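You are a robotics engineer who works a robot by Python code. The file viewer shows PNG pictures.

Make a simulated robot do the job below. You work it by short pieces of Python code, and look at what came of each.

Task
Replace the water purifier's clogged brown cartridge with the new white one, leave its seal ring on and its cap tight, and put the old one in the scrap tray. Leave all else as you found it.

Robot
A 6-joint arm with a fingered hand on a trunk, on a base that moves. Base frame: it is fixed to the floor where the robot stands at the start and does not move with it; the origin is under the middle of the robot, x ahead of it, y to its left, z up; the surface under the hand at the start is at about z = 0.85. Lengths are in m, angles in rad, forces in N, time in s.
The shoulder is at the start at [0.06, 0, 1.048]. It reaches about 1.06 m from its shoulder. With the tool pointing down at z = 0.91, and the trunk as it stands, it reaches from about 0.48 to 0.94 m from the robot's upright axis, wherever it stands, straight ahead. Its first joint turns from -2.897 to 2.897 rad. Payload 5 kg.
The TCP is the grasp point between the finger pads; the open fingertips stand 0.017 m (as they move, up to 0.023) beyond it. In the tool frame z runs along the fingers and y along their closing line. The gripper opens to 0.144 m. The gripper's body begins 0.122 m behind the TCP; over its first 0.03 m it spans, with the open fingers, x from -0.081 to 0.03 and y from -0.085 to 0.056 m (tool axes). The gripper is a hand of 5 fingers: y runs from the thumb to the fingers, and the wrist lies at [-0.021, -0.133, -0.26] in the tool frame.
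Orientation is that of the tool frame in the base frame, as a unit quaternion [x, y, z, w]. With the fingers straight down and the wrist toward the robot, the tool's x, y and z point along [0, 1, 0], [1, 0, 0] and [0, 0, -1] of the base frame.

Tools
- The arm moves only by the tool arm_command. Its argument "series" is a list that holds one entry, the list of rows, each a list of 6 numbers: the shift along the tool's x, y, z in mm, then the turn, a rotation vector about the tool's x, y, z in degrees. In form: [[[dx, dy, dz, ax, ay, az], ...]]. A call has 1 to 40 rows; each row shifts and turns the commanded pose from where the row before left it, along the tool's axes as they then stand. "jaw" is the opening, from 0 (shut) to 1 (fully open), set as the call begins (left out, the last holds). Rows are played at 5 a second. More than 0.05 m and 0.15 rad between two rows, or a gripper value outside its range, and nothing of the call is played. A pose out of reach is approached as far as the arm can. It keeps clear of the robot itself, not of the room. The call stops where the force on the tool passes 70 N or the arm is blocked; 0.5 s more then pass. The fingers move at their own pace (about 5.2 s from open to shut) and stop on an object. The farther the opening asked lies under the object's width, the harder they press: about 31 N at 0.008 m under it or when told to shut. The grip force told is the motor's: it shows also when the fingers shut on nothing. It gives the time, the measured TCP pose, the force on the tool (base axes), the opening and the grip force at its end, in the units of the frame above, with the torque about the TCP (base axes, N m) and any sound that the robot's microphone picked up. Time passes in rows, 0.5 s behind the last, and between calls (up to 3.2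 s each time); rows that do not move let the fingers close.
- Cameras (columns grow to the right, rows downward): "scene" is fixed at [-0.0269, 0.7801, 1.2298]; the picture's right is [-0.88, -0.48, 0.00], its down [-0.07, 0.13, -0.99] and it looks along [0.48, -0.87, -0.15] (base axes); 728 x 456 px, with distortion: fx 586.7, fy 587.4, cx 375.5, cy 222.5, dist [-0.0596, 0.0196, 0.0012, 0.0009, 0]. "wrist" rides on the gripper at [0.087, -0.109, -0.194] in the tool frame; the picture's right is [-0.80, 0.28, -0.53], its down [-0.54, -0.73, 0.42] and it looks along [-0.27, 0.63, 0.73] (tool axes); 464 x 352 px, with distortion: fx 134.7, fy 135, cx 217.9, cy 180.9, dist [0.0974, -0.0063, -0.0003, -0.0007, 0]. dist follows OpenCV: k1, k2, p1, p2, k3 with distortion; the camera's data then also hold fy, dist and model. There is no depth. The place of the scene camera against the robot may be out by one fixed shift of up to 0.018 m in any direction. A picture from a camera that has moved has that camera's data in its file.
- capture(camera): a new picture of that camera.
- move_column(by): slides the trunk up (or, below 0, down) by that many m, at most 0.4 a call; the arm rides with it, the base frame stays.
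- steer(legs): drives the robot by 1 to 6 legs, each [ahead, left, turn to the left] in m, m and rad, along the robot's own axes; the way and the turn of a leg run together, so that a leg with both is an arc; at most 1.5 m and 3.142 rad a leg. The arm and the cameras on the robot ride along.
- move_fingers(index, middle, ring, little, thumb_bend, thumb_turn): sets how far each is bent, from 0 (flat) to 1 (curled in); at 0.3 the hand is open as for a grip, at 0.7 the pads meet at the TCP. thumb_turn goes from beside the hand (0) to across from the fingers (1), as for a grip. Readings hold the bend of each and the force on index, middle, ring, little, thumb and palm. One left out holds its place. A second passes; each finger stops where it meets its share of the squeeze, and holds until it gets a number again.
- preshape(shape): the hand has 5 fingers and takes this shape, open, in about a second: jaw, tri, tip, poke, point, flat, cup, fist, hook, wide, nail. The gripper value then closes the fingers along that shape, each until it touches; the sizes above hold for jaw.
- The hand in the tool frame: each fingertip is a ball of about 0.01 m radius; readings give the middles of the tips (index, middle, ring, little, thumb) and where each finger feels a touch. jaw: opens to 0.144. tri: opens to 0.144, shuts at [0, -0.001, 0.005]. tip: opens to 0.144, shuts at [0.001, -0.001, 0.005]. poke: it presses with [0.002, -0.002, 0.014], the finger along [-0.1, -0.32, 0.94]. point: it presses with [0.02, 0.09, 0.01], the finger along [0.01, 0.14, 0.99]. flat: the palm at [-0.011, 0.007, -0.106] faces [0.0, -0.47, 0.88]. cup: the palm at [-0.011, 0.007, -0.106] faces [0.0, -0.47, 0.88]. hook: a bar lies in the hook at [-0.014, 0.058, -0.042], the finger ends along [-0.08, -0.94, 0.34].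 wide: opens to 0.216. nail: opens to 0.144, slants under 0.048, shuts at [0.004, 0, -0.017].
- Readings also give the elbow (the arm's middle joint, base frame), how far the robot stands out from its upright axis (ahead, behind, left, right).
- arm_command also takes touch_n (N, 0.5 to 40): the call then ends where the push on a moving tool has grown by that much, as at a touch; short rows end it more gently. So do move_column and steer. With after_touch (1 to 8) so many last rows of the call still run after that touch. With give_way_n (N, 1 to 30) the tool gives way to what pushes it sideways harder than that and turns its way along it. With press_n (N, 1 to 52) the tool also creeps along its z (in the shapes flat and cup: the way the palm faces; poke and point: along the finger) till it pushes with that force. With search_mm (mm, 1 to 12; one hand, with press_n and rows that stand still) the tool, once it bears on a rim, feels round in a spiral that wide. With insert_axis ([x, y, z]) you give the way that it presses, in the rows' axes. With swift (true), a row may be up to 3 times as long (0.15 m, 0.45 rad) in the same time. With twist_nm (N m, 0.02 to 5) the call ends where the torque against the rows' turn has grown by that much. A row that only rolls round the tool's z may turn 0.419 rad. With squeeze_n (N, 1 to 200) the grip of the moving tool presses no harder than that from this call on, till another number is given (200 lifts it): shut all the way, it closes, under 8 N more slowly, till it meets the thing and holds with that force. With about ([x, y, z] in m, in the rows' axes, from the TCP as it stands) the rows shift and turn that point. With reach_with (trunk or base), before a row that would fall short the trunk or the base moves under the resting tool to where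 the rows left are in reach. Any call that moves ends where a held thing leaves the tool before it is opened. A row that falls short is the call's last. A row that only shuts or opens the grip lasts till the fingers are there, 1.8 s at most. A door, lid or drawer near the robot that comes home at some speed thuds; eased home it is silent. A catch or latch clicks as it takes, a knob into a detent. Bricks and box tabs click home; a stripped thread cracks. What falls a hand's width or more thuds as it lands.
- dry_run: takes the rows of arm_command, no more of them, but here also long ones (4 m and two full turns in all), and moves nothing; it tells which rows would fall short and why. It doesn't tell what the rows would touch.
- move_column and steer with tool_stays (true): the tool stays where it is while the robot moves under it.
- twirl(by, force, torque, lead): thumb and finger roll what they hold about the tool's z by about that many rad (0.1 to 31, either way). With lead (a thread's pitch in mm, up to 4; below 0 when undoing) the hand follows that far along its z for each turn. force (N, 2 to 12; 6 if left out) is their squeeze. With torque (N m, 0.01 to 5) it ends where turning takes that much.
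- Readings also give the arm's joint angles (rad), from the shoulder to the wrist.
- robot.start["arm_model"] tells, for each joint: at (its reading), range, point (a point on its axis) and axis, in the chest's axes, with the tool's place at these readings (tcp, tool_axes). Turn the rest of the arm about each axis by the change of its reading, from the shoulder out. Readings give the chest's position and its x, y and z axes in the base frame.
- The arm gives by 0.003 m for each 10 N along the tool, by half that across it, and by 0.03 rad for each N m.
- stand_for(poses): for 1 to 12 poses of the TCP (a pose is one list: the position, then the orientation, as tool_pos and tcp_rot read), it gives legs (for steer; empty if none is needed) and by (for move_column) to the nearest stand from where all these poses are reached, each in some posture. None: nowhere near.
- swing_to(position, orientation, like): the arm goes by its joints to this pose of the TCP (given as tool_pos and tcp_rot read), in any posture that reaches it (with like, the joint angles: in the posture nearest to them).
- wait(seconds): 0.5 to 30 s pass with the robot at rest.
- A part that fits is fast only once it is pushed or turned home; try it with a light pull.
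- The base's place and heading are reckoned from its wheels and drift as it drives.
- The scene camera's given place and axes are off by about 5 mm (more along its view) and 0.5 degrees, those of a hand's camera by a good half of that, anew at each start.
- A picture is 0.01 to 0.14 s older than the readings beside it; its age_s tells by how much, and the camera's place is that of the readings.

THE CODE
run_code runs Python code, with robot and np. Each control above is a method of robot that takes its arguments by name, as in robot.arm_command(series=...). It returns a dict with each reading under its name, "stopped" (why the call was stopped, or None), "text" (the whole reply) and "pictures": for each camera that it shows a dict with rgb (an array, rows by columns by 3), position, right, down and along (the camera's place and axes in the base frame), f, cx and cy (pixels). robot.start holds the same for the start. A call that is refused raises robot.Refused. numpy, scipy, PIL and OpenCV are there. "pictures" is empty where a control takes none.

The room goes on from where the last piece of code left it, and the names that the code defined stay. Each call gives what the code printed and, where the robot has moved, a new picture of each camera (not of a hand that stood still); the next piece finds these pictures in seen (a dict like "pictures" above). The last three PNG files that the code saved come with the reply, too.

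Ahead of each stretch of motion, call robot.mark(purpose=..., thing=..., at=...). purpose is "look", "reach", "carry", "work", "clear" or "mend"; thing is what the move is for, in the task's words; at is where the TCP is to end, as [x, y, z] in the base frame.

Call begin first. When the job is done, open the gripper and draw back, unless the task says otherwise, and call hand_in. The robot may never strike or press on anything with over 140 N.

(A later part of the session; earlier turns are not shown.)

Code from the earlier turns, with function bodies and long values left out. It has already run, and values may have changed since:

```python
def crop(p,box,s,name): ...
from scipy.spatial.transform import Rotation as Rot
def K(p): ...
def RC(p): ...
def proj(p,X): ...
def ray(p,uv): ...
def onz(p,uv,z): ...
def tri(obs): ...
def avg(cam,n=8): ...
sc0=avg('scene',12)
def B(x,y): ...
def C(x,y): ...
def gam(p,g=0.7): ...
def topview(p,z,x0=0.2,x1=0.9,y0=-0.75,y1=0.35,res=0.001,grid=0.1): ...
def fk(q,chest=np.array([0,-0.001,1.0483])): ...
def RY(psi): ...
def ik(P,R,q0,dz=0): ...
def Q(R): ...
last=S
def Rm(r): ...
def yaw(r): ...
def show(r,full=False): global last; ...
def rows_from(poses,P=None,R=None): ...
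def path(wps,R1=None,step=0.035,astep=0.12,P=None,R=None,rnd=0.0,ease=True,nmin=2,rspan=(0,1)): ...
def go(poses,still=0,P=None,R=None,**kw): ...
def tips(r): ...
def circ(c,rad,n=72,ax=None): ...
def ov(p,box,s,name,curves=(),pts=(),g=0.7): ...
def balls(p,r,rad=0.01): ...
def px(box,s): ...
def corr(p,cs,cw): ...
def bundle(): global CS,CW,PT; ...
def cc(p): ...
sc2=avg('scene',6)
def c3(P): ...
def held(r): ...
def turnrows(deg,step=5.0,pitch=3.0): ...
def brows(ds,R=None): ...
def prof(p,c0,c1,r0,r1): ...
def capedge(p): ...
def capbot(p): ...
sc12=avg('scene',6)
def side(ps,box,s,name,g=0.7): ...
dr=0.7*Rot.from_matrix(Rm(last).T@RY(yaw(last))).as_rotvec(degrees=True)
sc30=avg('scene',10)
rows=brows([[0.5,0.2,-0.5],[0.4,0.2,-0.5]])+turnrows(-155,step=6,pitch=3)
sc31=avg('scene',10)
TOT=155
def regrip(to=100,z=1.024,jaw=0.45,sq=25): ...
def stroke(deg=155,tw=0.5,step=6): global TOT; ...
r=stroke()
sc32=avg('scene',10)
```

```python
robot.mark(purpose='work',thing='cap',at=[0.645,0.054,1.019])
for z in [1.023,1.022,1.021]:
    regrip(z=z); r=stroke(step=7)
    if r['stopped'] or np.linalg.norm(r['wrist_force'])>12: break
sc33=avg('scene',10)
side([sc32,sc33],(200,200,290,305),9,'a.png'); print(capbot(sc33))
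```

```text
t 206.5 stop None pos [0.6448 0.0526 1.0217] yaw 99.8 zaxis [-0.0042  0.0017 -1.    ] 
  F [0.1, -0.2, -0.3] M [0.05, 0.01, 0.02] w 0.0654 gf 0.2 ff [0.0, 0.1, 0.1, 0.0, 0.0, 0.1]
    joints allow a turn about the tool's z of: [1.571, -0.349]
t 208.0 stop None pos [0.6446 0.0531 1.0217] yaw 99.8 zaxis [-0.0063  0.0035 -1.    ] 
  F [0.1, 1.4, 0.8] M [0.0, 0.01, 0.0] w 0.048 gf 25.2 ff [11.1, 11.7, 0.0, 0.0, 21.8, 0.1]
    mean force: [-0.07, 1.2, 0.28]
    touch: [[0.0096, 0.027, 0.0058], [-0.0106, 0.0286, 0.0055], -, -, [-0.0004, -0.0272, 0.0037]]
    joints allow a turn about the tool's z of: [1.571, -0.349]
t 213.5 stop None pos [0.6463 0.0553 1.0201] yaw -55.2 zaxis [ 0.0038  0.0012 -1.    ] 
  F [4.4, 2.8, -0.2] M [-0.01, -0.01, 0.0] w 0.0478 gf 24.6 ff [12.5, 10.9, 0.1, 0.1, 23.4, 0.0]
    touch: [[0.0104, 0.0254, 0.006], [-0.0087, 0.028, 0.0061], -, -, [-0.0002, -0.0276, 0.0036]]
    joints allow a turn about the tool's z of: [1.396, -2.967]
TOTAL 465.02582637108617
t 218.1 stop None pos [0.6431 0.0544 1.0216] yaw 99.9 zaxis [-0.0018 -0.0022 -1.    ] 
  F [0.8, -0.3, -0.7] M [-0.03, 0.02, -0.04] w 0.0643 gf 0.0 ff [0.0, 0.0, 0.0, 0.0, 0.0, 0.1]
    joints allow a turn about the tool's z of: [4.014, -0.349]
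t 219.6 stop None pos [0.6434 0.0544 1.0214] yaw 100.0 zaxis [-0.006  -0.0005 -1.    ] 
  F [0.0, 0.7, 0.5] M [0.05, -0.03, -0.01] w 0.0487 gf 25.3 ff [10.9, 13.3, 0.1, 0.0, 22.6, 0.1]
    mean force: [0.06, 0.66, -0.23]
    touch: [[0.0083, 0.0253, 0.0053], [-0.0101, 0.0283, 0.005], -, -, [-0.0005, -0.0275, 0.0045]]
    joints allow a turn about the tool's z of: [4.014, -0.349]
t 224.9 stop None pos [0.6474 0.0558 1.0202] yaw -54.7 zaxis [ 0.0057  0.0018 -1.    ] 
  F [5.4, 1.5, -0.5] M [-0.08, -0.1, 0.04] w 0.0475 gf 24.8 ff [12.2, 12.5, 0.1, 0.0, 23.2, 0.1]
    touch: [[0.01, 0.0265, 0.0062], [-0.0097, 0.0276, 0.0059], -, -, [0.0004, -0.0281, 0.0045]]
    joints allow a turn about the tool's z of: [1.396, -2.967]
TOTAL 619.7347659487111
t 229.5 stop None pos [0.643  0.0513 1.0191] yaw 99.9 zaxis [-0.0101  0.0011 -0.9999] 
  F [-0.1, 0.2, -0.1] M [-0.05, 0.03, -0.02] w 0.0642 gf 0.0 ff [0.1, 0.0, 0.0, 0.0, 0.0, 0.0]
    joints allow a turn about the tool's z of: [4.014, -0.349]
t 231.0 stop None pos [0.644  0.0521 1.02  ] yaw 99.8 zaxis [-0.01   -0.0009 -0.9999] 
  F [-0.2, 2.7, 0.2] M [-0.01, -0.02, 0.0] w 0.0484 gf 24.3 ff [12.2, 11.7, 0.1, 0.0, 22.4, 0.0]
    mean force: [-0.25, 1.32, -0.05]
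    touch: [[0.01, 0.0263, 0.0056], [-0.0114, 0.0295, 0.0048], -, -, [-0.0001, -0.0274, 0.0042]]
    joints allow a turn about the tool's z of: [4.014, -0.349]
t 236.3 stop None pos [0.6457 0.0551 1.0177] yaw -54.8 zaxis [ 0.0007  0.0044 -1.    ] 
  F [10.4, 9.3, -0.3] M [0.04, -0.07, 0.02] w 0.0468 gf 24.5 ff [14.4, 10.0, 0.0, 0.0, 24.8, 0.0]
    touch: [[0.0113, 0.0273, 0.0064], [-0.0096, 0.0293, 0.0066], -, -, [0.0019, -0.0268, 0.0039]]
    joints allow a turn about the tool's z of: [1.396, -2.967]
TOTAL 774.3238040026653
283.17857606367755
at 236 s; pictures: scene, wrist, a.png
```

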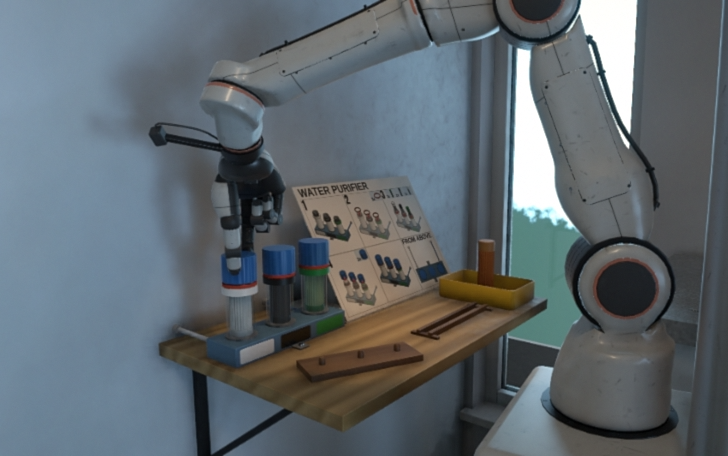

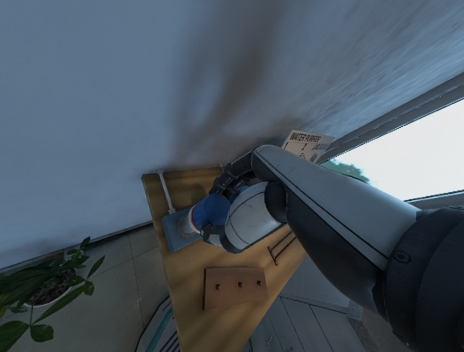

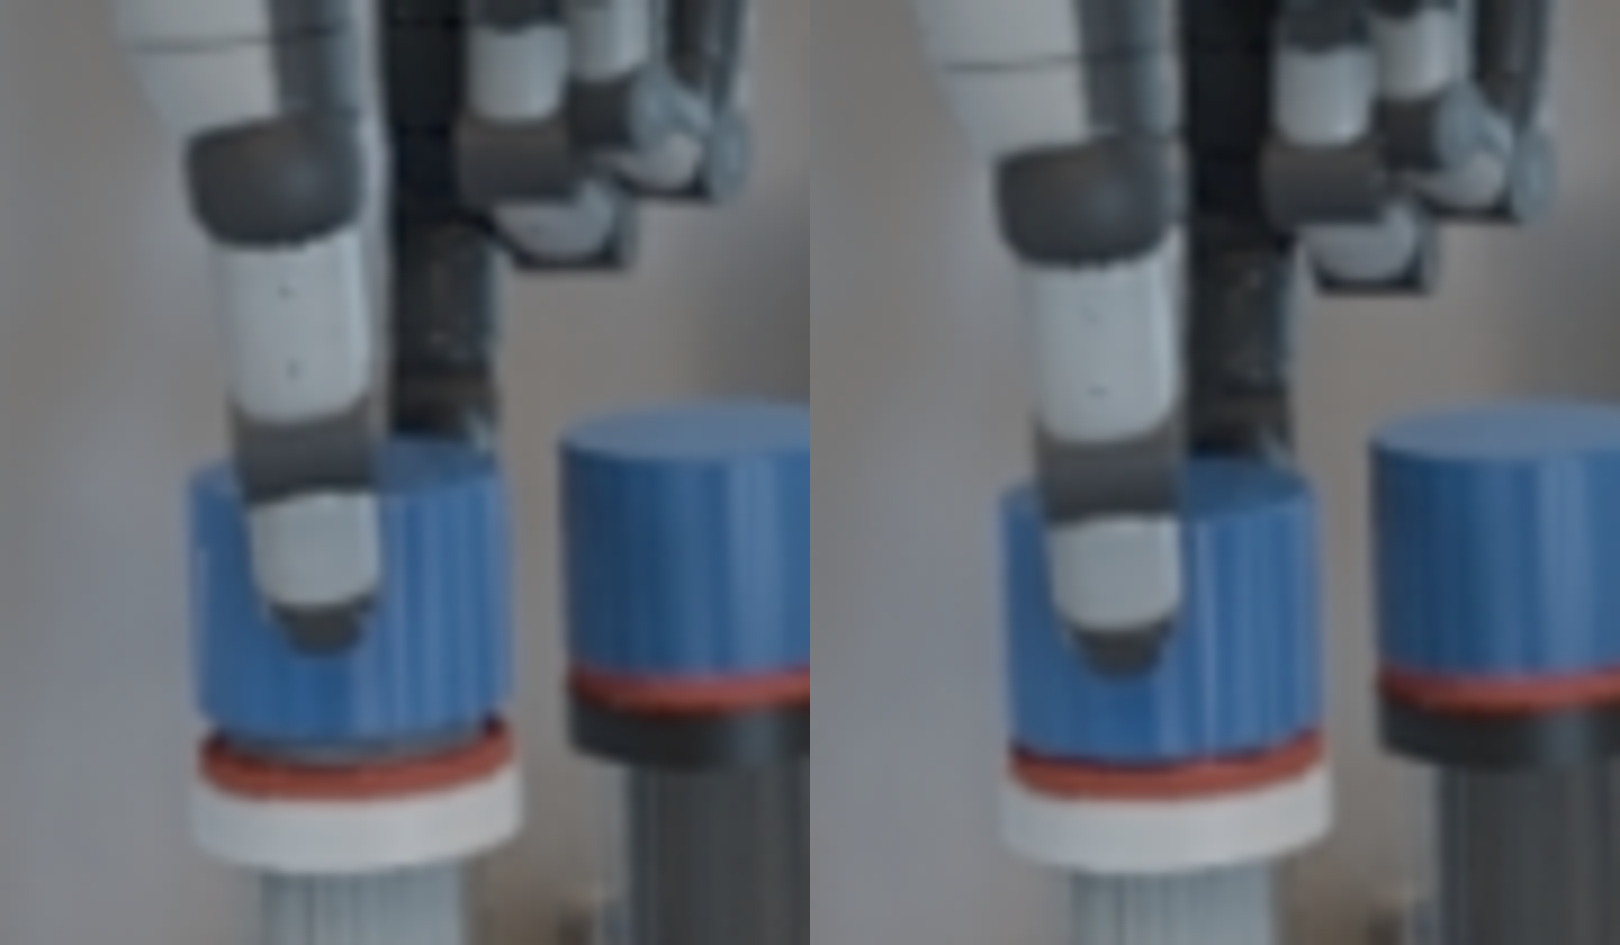

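```python
AXM=np.array([0.6455,0.0543])
def regrip(to=100,z=1.02,jaw=0.45,sq=25):
    F=np.array(last['wrist_force']); P=np.array(last['tool_pos'])-F*[0.0003,0.0003,0.00045]; R=Rm(last)
    y0=yaw(last); tr=np.cumsum([-w[5] for w in turnrows(to-y0,step=10)])
    T=np.array([*AXM,z]); P1=np.array(last['tool_pos'])
    poses=[(P1,R)]*3
    for a in tr:
        s=min(1,a/min(50,tr[-1])); poses.append((P1+(T+[0,0,0.001]-P1)*s,Rot.from_euler('z',a,degrees=True).as_matrix()@R))
    r=show(robot.arm_command(series=[rows_from(poses,P,R)],jaw=jaw)); assert r['stopped'] is None
    d=0.7*(T-np.array(r['tool_pos']))*1000; d[2]=0
    r=show(robot.arm_command(series=[brows([d])+[[0]*6]*4],jaw=0.0,squeeze_n=sq)); return r
robot.mark(purpose='work',thing='cap',at=[0.645,0.054,1.018])
regrip(z=1.020); r=stroke(step=6)
sc34=avg('scene',10)
side([sc2,sc34],(200,200,290,305),9,'a.png'); print(capbot(sc34),capbot(sc2))
```

```text
t 240.9 stop None pos [0.6466 0.0543 1.0225] yaw 99.6 zaxis [-0.012  -0.001  -0.9999] 
  F [-0.4, 0.1, -0.4] M [0.01, 0.04, 0.02] w 0.0644 gf 0.1 ff [0.0, 0.0, 0.0, 0.0, 0.0, 0.0]
    joints allow a turn about the tool's z of: [4.014, -0.349]
t 243.0 stop None pos [0.6449 0.0544 1.021 ] yaw 99.4 zaxis [-0.012  -0.001  -0.9999] 
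  F [0.2, 0.7, 0.5] M [0.02, -0.01, 0.01] w 0.0466 gf 25.1 ff [11.8, 11.0, 0.0, 0.0, 23.1, 0.1]
    mean force: [0.2, 0.49, -0.09]
    touch: [[0.0101, 0.026, 0.0062], [-0.0088, 0.0272, 0.0059], -, -, [-0.0013, -0.0284, 0.0038]]
    joints allow a turn about the tool's z of: [4.014, -0.349]
t 249.2 stop None pos [0.647  0.0538 1.0199] yaw -55.3 zaxis [-0.0128 -0.0061 -0.9999] 
  F [2.6, 1.9, 2.8] M [0.01, -0.04, -0.01] w 0.0454 gf 25.3 ff [13.4, 10.3, 0.0, 0.0, 23.9, 0.0]
    touch: [[0.0098, 0.0247, 0.0054], [-0.0084, 0.027, 0.0059], -, -, [-0.0004, -0.0296, 0.004]]
    joints allow a turn about the tool's z of: [1.396, -2.967]
TOTAL 929.0677699773169
283.4190516770694 284.2576149370785
at 249 s; pictures: scene, wrist, a.png
```

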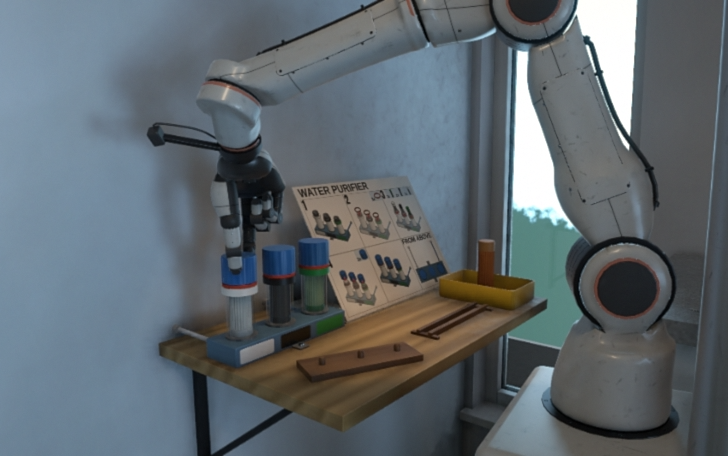

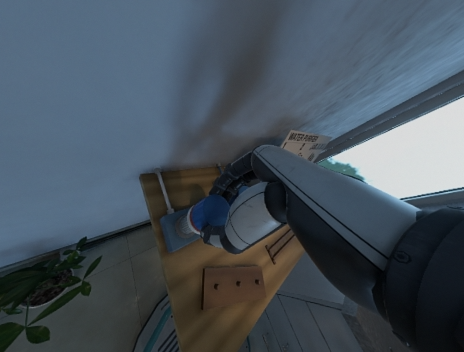

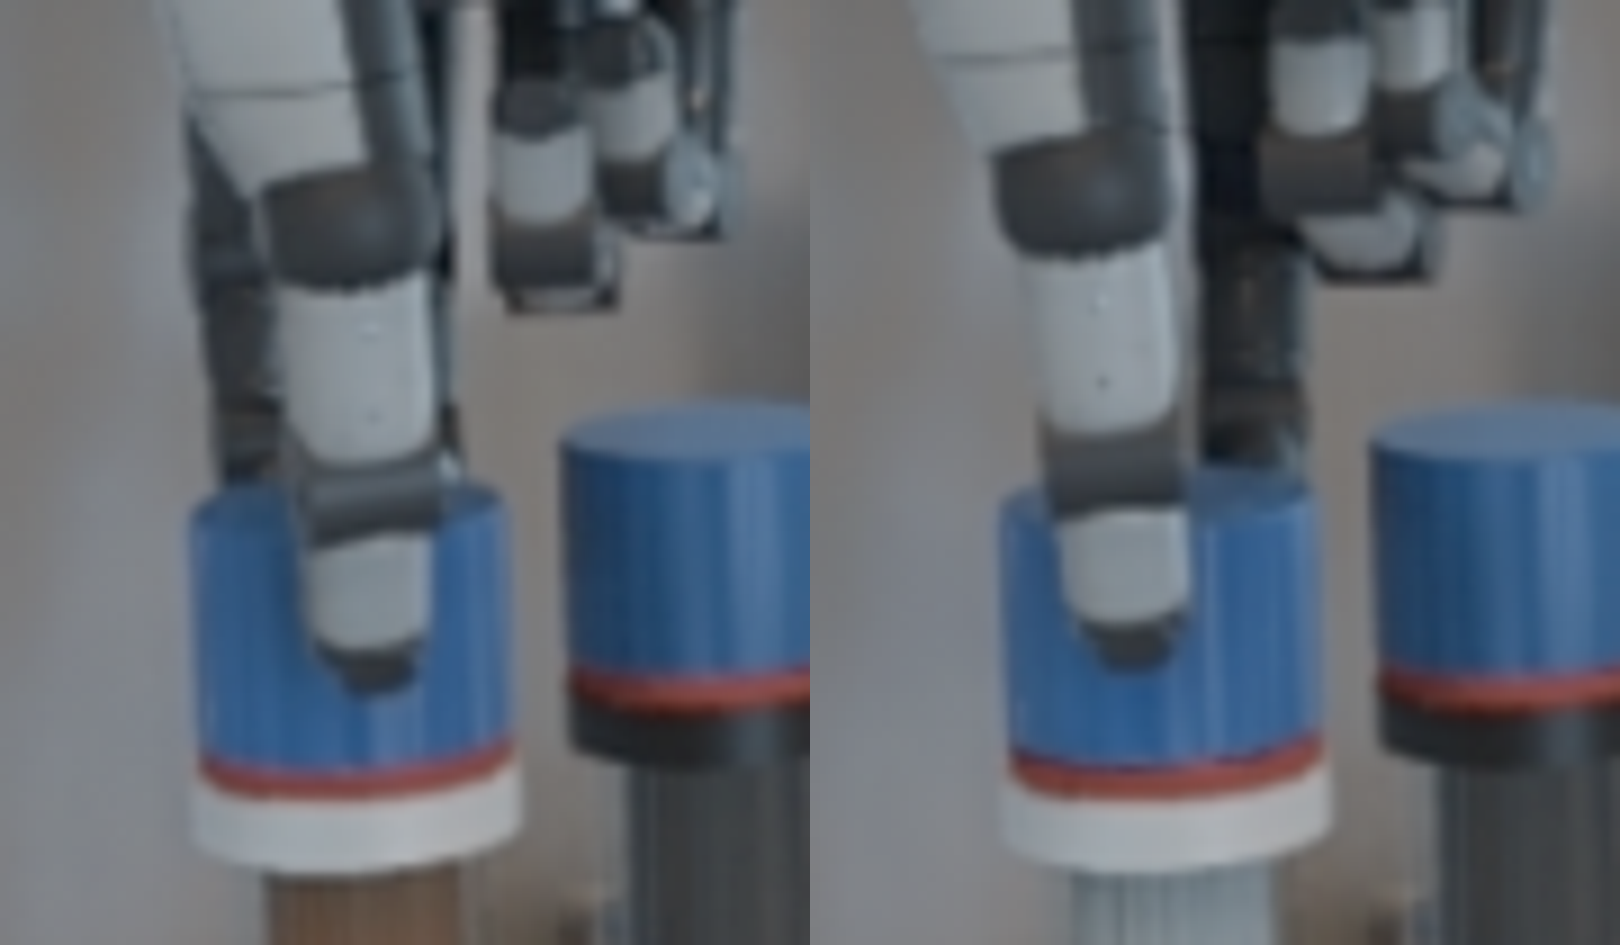

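```python
def regrip(to=100,z=1.02,jaw=0.45,sq=25,lev=0.0):
    F=np.array(last['wrist_force']); P=np.array(last['tool_pos'])-F*[0.0003,0.0003,0.00045]; R=Rm(last)
    y0=yaw(last); tr=np.cumsum([-w[5] for w in turnrows(to-y0,step=10)])
    T=np.array([*AXM,z]); P1=np.array(last['tool_pos']); tilt=Rot.from_matrix(R@RY(y0).T).as_rotvec()
    poses=[(P1,R)]*3
    for a in tr:
        s=min(1,a/min(50,tr[-1])); poses.append((P1+(T+[0,0,0.0005]-P1)*s,Rot.from_rotvec(tilt*(1-lev*s)).as_matrix()@RY(y0+a)))
    r=show(robot.arm_command(series=[rows_from(poses,P,R)],jaw=jaw)); assert r['stopped'] is None
    d=0.7*(T-np.array(r['tool_pos']))*1000; d[2]=0
    r=show(robot.arm_command(series=[brows([d])+[[0]*6]*4],jaw=0.0,squeeze_n=sq)); return r
robot.mark(purpose='work',thing='cap',at=[0.645,0.054,1.017])
regrip(z=1.019,sq=30,lev=0.85); r=stroke(step=5)
sc35=avg('scene',10)
side([sc2,sc35],(200,200,290,305),9,'a.png'); print(capbot(sc35),capbot(sc2))
```

```text
t 253.7 stop None pos [0.6447 0.053  1.0194] yaw 99.9 zaxis [-0.0018 -0.0022 -1.    ] 
  F [0.7, -0.6, 0.0] M [-0.01, 0.02, 0.02] w 0.0629 gf 0.1 ff [0.1, 0.0, 0.0, 0.0, 0.1, 0.0]
    joints allow a turn about the tool's z of: [1.571, -0.349]
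t 255.2 stop None pos [0.6456 0.054  1.0193] yaw 100.3 zaxis [-0.0018 -0.0022 -1.    ] 
  F [-1.2, -0.7, 0.3] M [-0.01, 0.02, 0.04] w 0.0457 gf 30.1 ff [14.9, 13.9, 0.0, 0.0, 28.9, 0.1]
    mean force: [-0.81, 0.16, 0.08]
    touch: [[0.0104, 0.0263, 0.0057], [-0.0103, 0.0273, 0.0052], -, -, [0.0005, -0.0287, 0.0039]]
    joints allow a turn about the tool's z of: [1.571, -0.349]
t 262.1 stop None pos [0.6456 0.0529 1.0179] yaw -54.8 zaxis [-0.0019 -0.0006 -1.    ] 
  F [0.1, 2.6, 1.3] M [0.03, 0.01, 0.05] w 0.0446 gf 30.2 ff [16.0, 14.0, 0.0, 0.0, 30.4, 0.0]
    touch: [[0.0101, 0.0254, 0.0054], [-0.0098, 0.0256, 0.0053], -, -, [0.0004, -0.0299, 0.0042]]
    joints allow a turn about the tool's z of: [1.396, -0.873]
TOTAL 1084.2283350963505
284.2097068221571 284.2576149370785
at 262 s; pictures: scene, wrist, a.png
```

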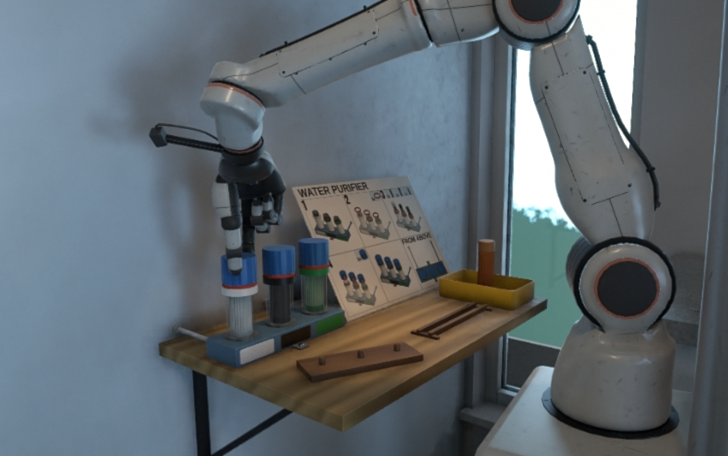

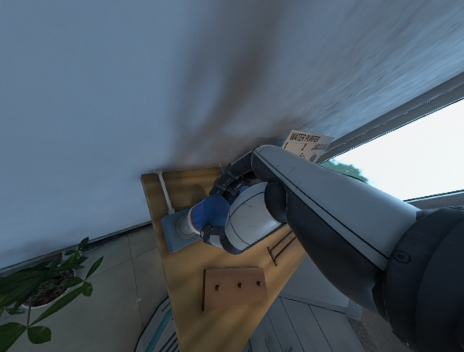

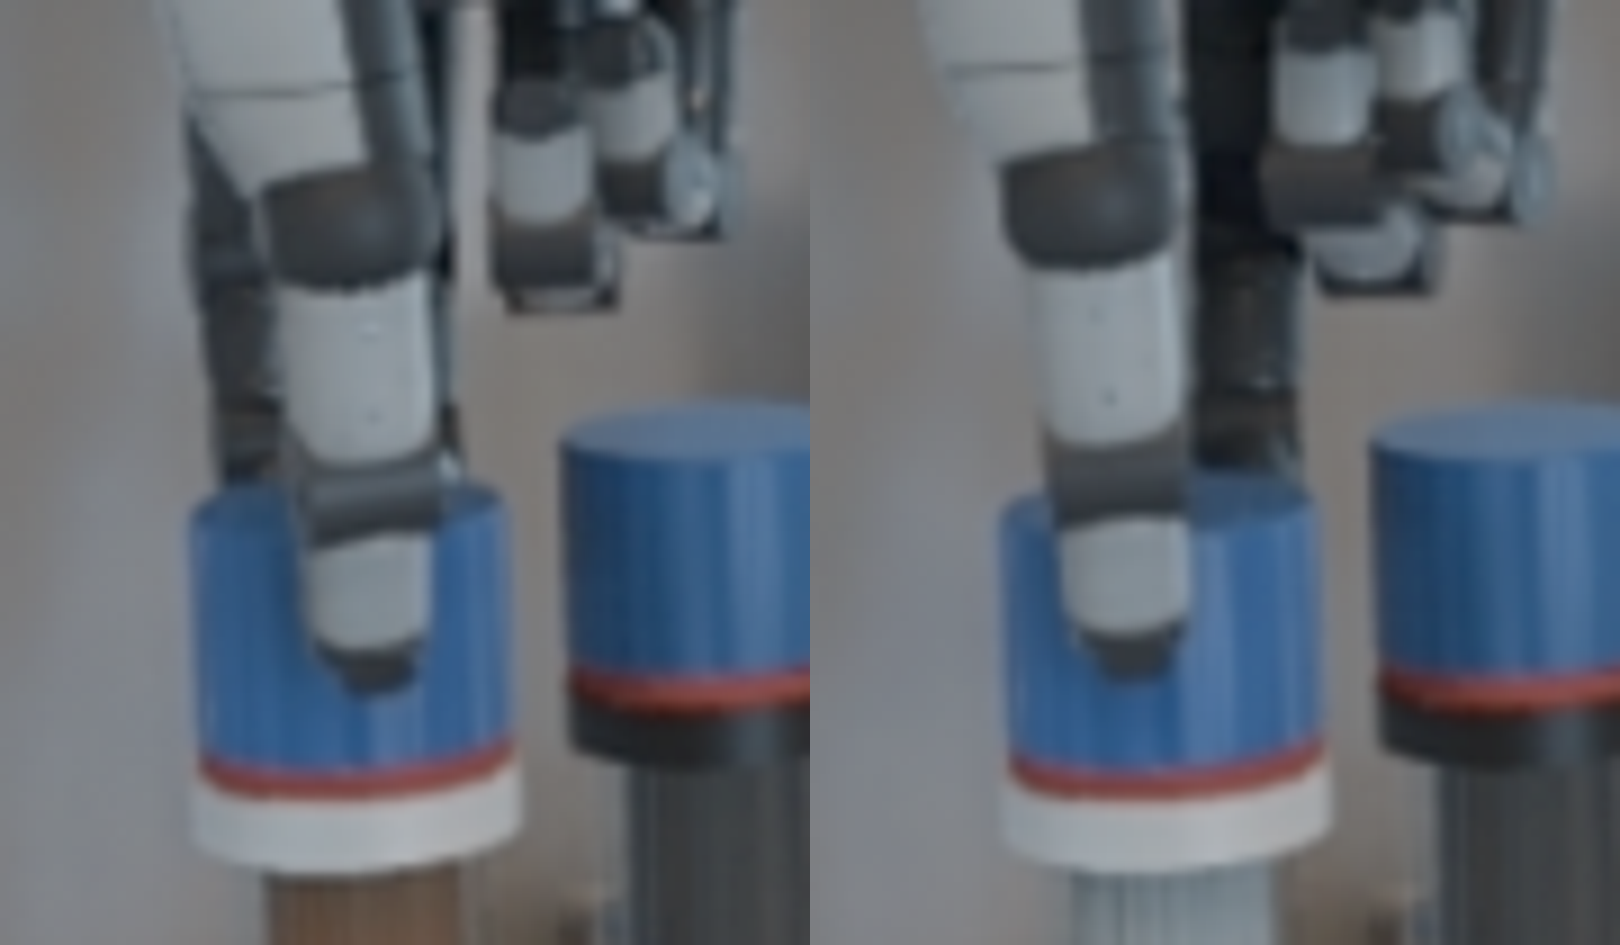

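```python
robot.mark(purpose='work',thing='cap',at=[0.645,0.054,1.016])
regrip(to=35,z=1.016,sq=31)
y0=yaw(last)
r=show(robot.arm_command(series=[[[0,0,0.025,0,0,2.5]]*34],about=[0,-0.0005,0],twist_nm=0.5)); TOT+=y0-yaw(r); print(TOT,r['fingertips'])
sc36=avg('scene',10); wr36=avg('wrist',8)
side([sc35,sc36],(200,200,290,305),9,'a.png'); print(capbot(sc36),capbot(sc0))
```

```text
t 266.1 stop None pos [0.6475 0.0558 1.0173] yaw 35.0 zaxis [ 0.0035 -0.0018 -1.    ] 
  F [0.1, -0.1, -0.2] M [-0.02, -0.01, 0.0] w 0.065 gf 0.1 ff [0.0, 0.1, 0.1, 0.0, 0.0, 0.1]
    joints allow a turn about the tool's z of: [0.349, -1.396]
t 267.6 stop None pos [0.645  0.0543 1.0159] yaw 34.8 zaxis [ 0.0027  0.0008 -1.    ] 
  F [1.3, -1.1, 0.1] M [-0.02, -0.01, 0.03] w 0.047 gf 31.3 ff [14.9, 14.1, 0.0, 0.0, 28.4, 0.1]
    mean force: [0.21, 0.39, 0.46]
    touch: [[0.0097, 0.0271, 0.0063], [-0.0113, 0.0269, 0.0051], -, -, [0.0007, -0.0282, 0.0046]]
    joints allow a turn about the tool's z of: [0.349, -1.396]
t 270.9 stop stopped in row 11: the torque grew by the amount asked; the commanded pose is now the measured one pos [0.6442 0.0549 1.0142] yaw 11.1 zaxis [ 0.0028  0.0003 -1.    ] 
  F [-1.5, -0.9, -0.4] M [0.03, 0.01, 0.5] w 0.0451 gf 31.6 ff [16.4, 13.5, 0.0, 0.1, 30.9, 0.1]
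    touch: [[0.0101, 0.0272, 0.0062], [-0.0109, 0.0266, 0.0065], -, -, [-0.0012, -0.0281, 0.0044]]
    joints allow a turn about the tool's z of: [0.0, -1.92]
    stopped in row 11: the torque grew by the amount asked; the commanded pose is now the measured one
1107.9248889467242 [[0.0133, 0.0327, 0.0061], [-0.0127, 0.0335, 0.0061], [-0.0364, -0.0064, -0.0922], [-0.0527, -0.0084, -0.0997], [-0.0022, -0.0364, 0.0041]]
284.120072673755 284.0183111100535
at 271 s; pictures: scene, wrist, a.png
```

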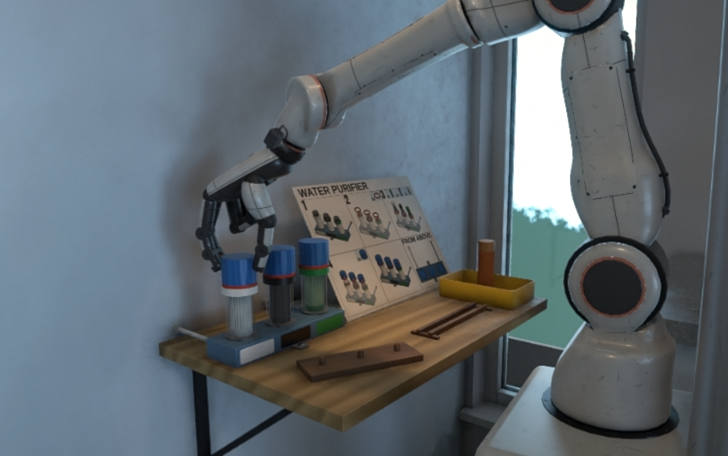

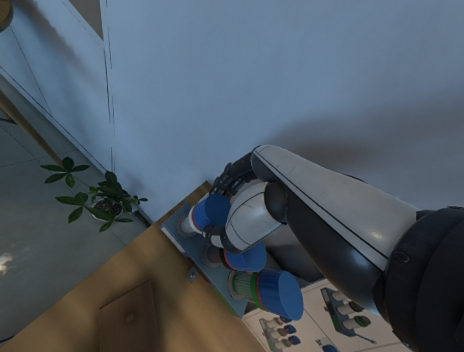

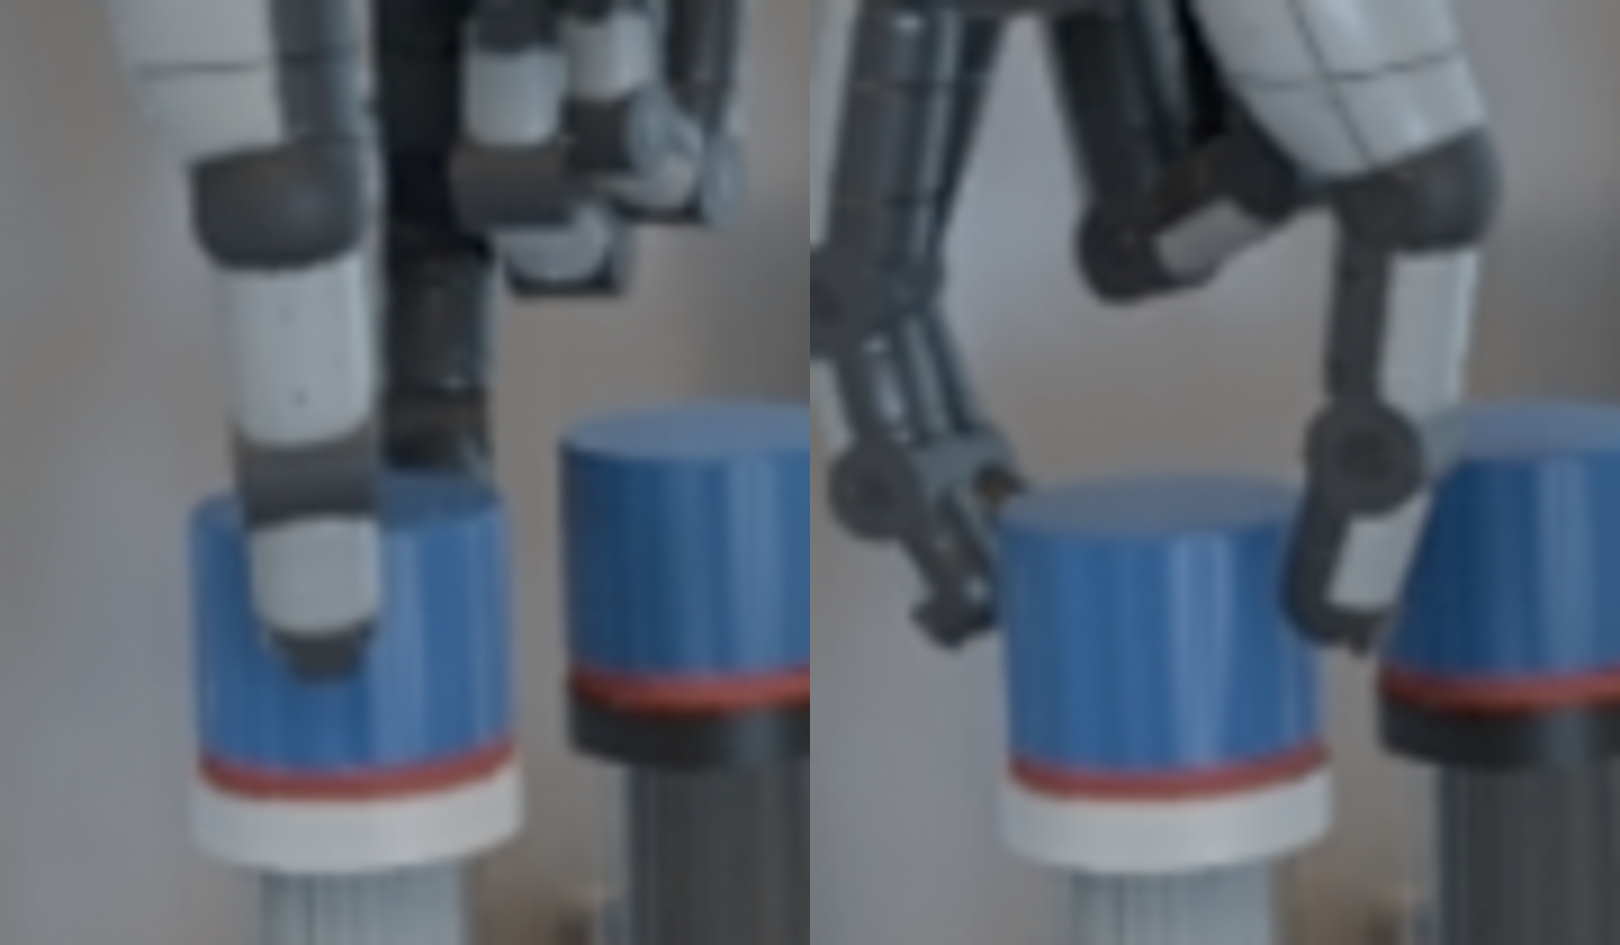

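```python
robot.mark(purpose='work',thing='cap',at=[0.644,0.055,1.014])
y0=yaw(last)
r=show(robot.arm_command(series=[[[0,0,0.01,0,0,1.0]]*16],about=[0,-0.0005,0],twist_nm=0.3)); TOT+=y0-yaw(r); print(TOT,r['fingertips'])
sc37=avg('scene',12); wr37=avg('wrist',8)
side([sc0,sc36,sc37],(212,240,268,302),10,'a.png'); print(capbot(sc37),capbot(sc0))
side([wr36,wr37],(175,178,240,243),12,'b.png',0.55)
```

```text
t 272.9 stop stopped in row 6: the torque grew by the amount asked; the commanded pose is now the measured one pos [0.6446 0.0546 1.014 ] yaw 8.0 zaxis [ 0.003  -0.0026 -1.    ] 
  F [0.3, -2.6, 0.4] M [-0.02, 0.0, 0.7] w 0.0451 gf 30.7 ff [17.5, 12.8, 0.0, 0.0, 32.4, 0.1]
    touch: [[0.0116, 0.0271, 0.0065], [-0.0107, 0.0272, 0.0044], -, -, [-0.0001, -0.03, 0.0035]]
    joints allow a turn about the tool's z of: [0.0, -1.92]
    stopped in row 6: the torque grew by the amount asked; the commanded pose is now the measured one
1111.0205010591876 [[0.0133, 0.0327, 0.0061], [-0.0127, 0.0335, 0.0061], [-0.0364, -0.0064, -0.0922], [-0.0527, -0.0084, -0.0997], [-0.0022, -0.0364, 0.0041]]
284.1818071265036 284.0183111100535
at 273 s; pictures: scene, wrist, a.png, b.png
```

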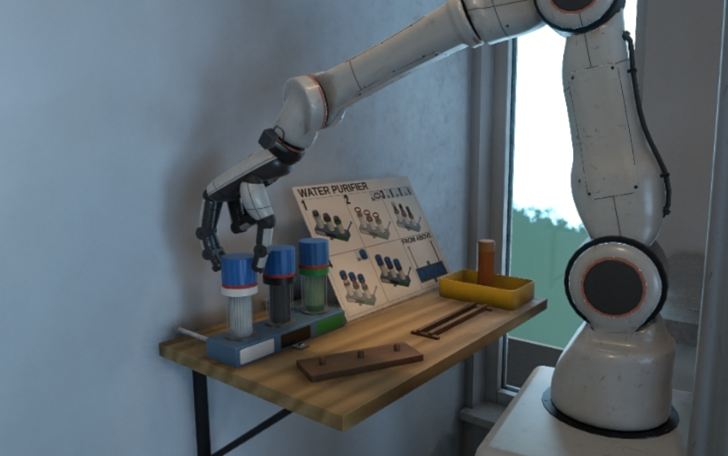

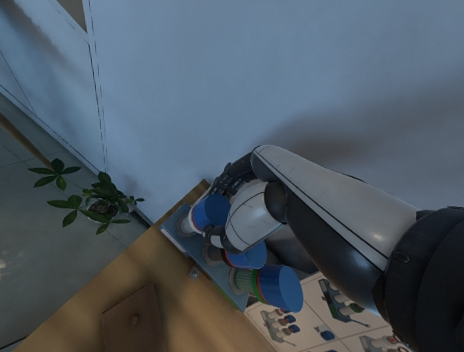

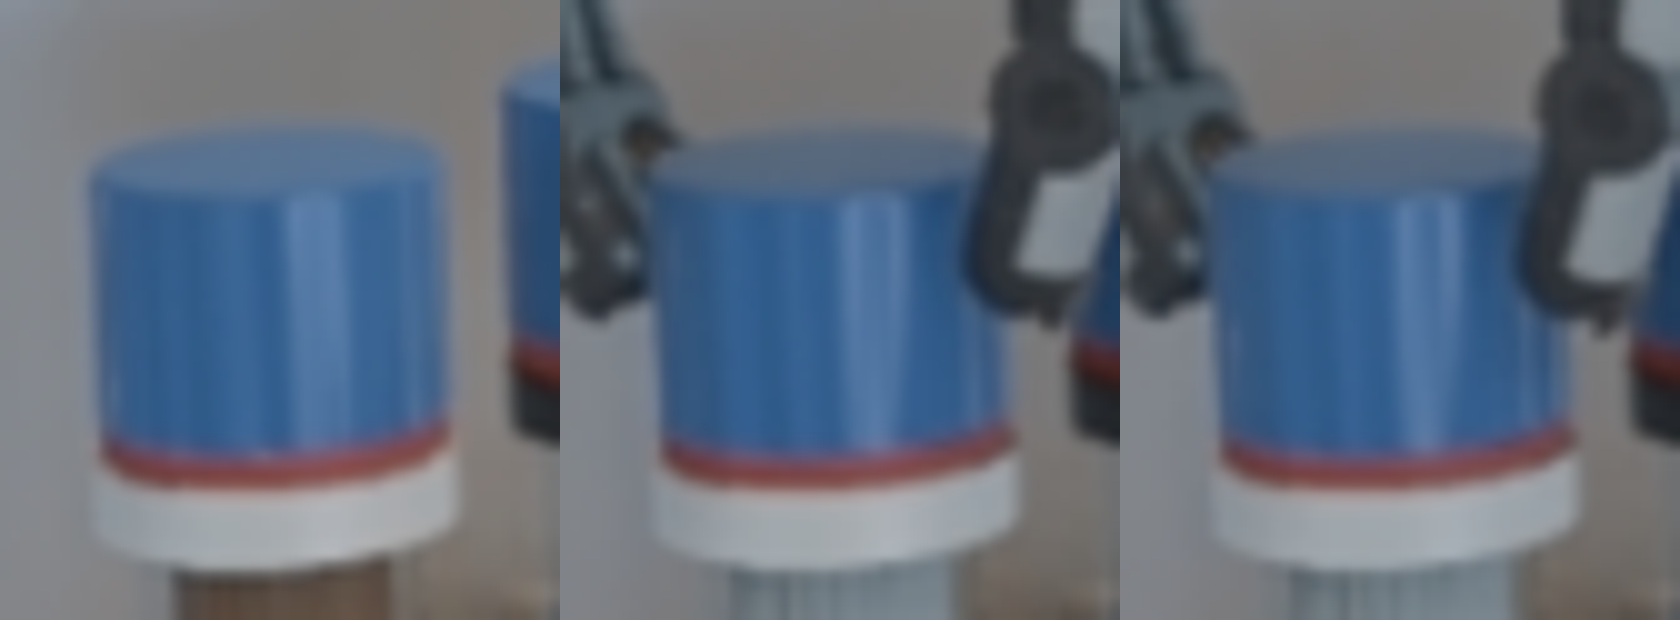

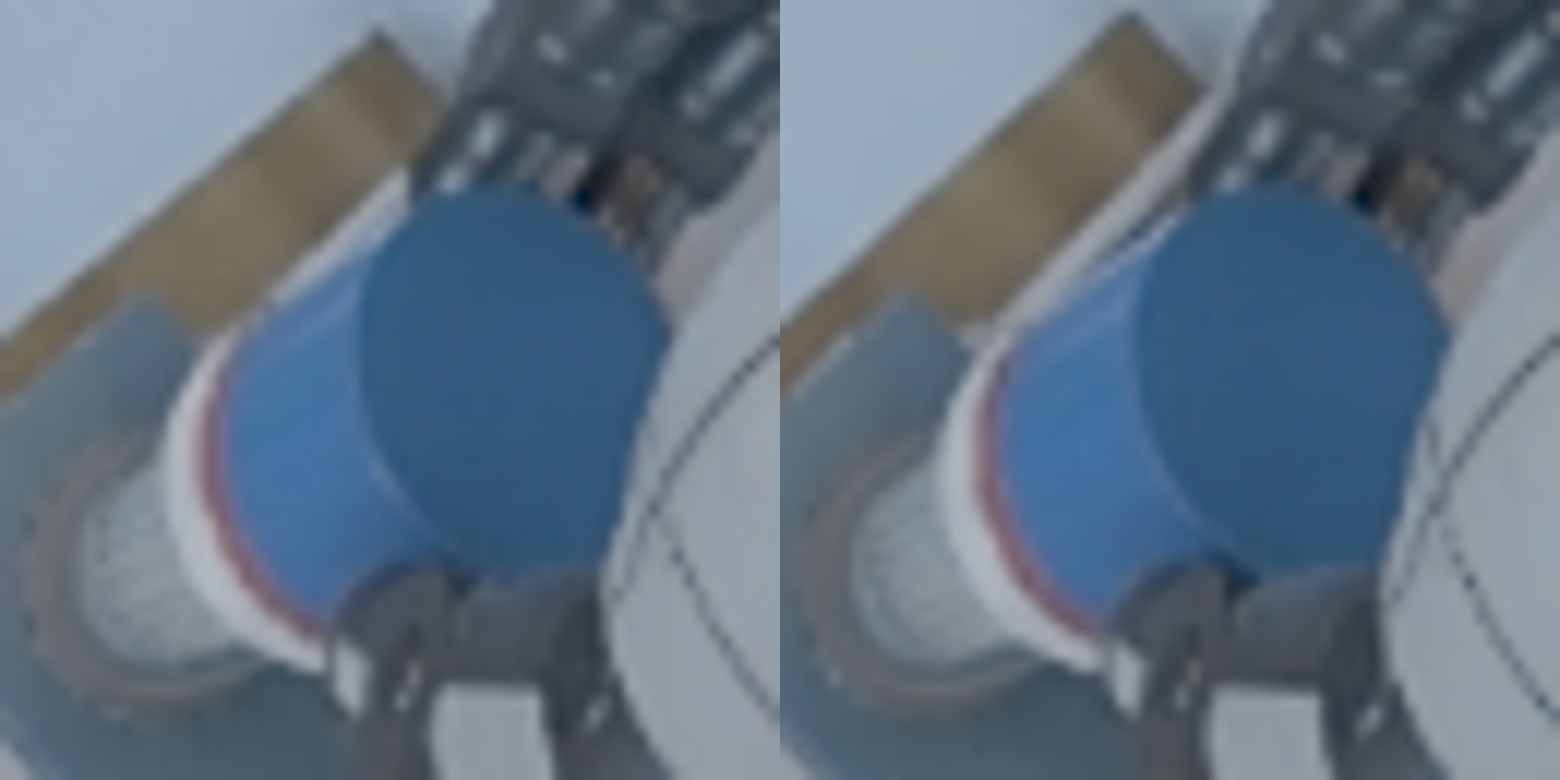

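```python
robot.mark(purpose='clear',thing='cap',at=[0.50,0.02,1.16])
r=show(robot.arm_command(series=[[[0]*6]],jaw=0.50))
r=go(path([[0.6446,0.0546,1.12],[0.50,0.02,1.16]],rnd=0.05,step=0.025),jaw=1.0,still=2)
sc38=avg('scene',12); wr38=avg('wrist',8)
a=gam(sc0)[165:400,150:560]; b=gam(sc38)[165:400,150:560]
crop(np.vstack([a,b]),(0,0,410,470),3,'a.png')
side([sc0,sc38],(205,230,340,365),6,'b.png'); print(capbot(sc38),capbot(sc0))
ov(wr38,(0,0,464,352),3,'c.png')
```

```text
t 274.6 stop None pos [0.6445 0.0551 1.0141] yaw 6.8 zaxis [ 0.0043 -0.0012 -1.    ] 
  F [0.2, -0.6, -0.5] M [0.01, 0.0, 0.03] w 0.0716 gf 0.1 ff [0.1, 0.0, 0.0, 0.0, 0.1, 0.0]
    mean force: [0.22, -0.76, -0.13]
    joints allow a turn about the tool's z of: [0.0, -1.92]
t 278.3 stop None pos [0.501  0.0194 1.1597] yaw 6.8 zaxis [ 0.0043 -0.0012 -1.    ] 
  F [0.0, 0.9, 0.0] M [-0.01, 0.05, -0.01] w 0.1364 gf 0.1 ff [0.1, 0.0, 0.0, 0.0, 0.1, 0.1]
    mean force: [-0.01, 0.07, -0.27]
    joints allow a turn about the tool's z of: [2.269, -1.745]
284.0610375409788 284.0183111100535
at 286 s; pictures: scene, wrist, a.png, b.png, c.png
```

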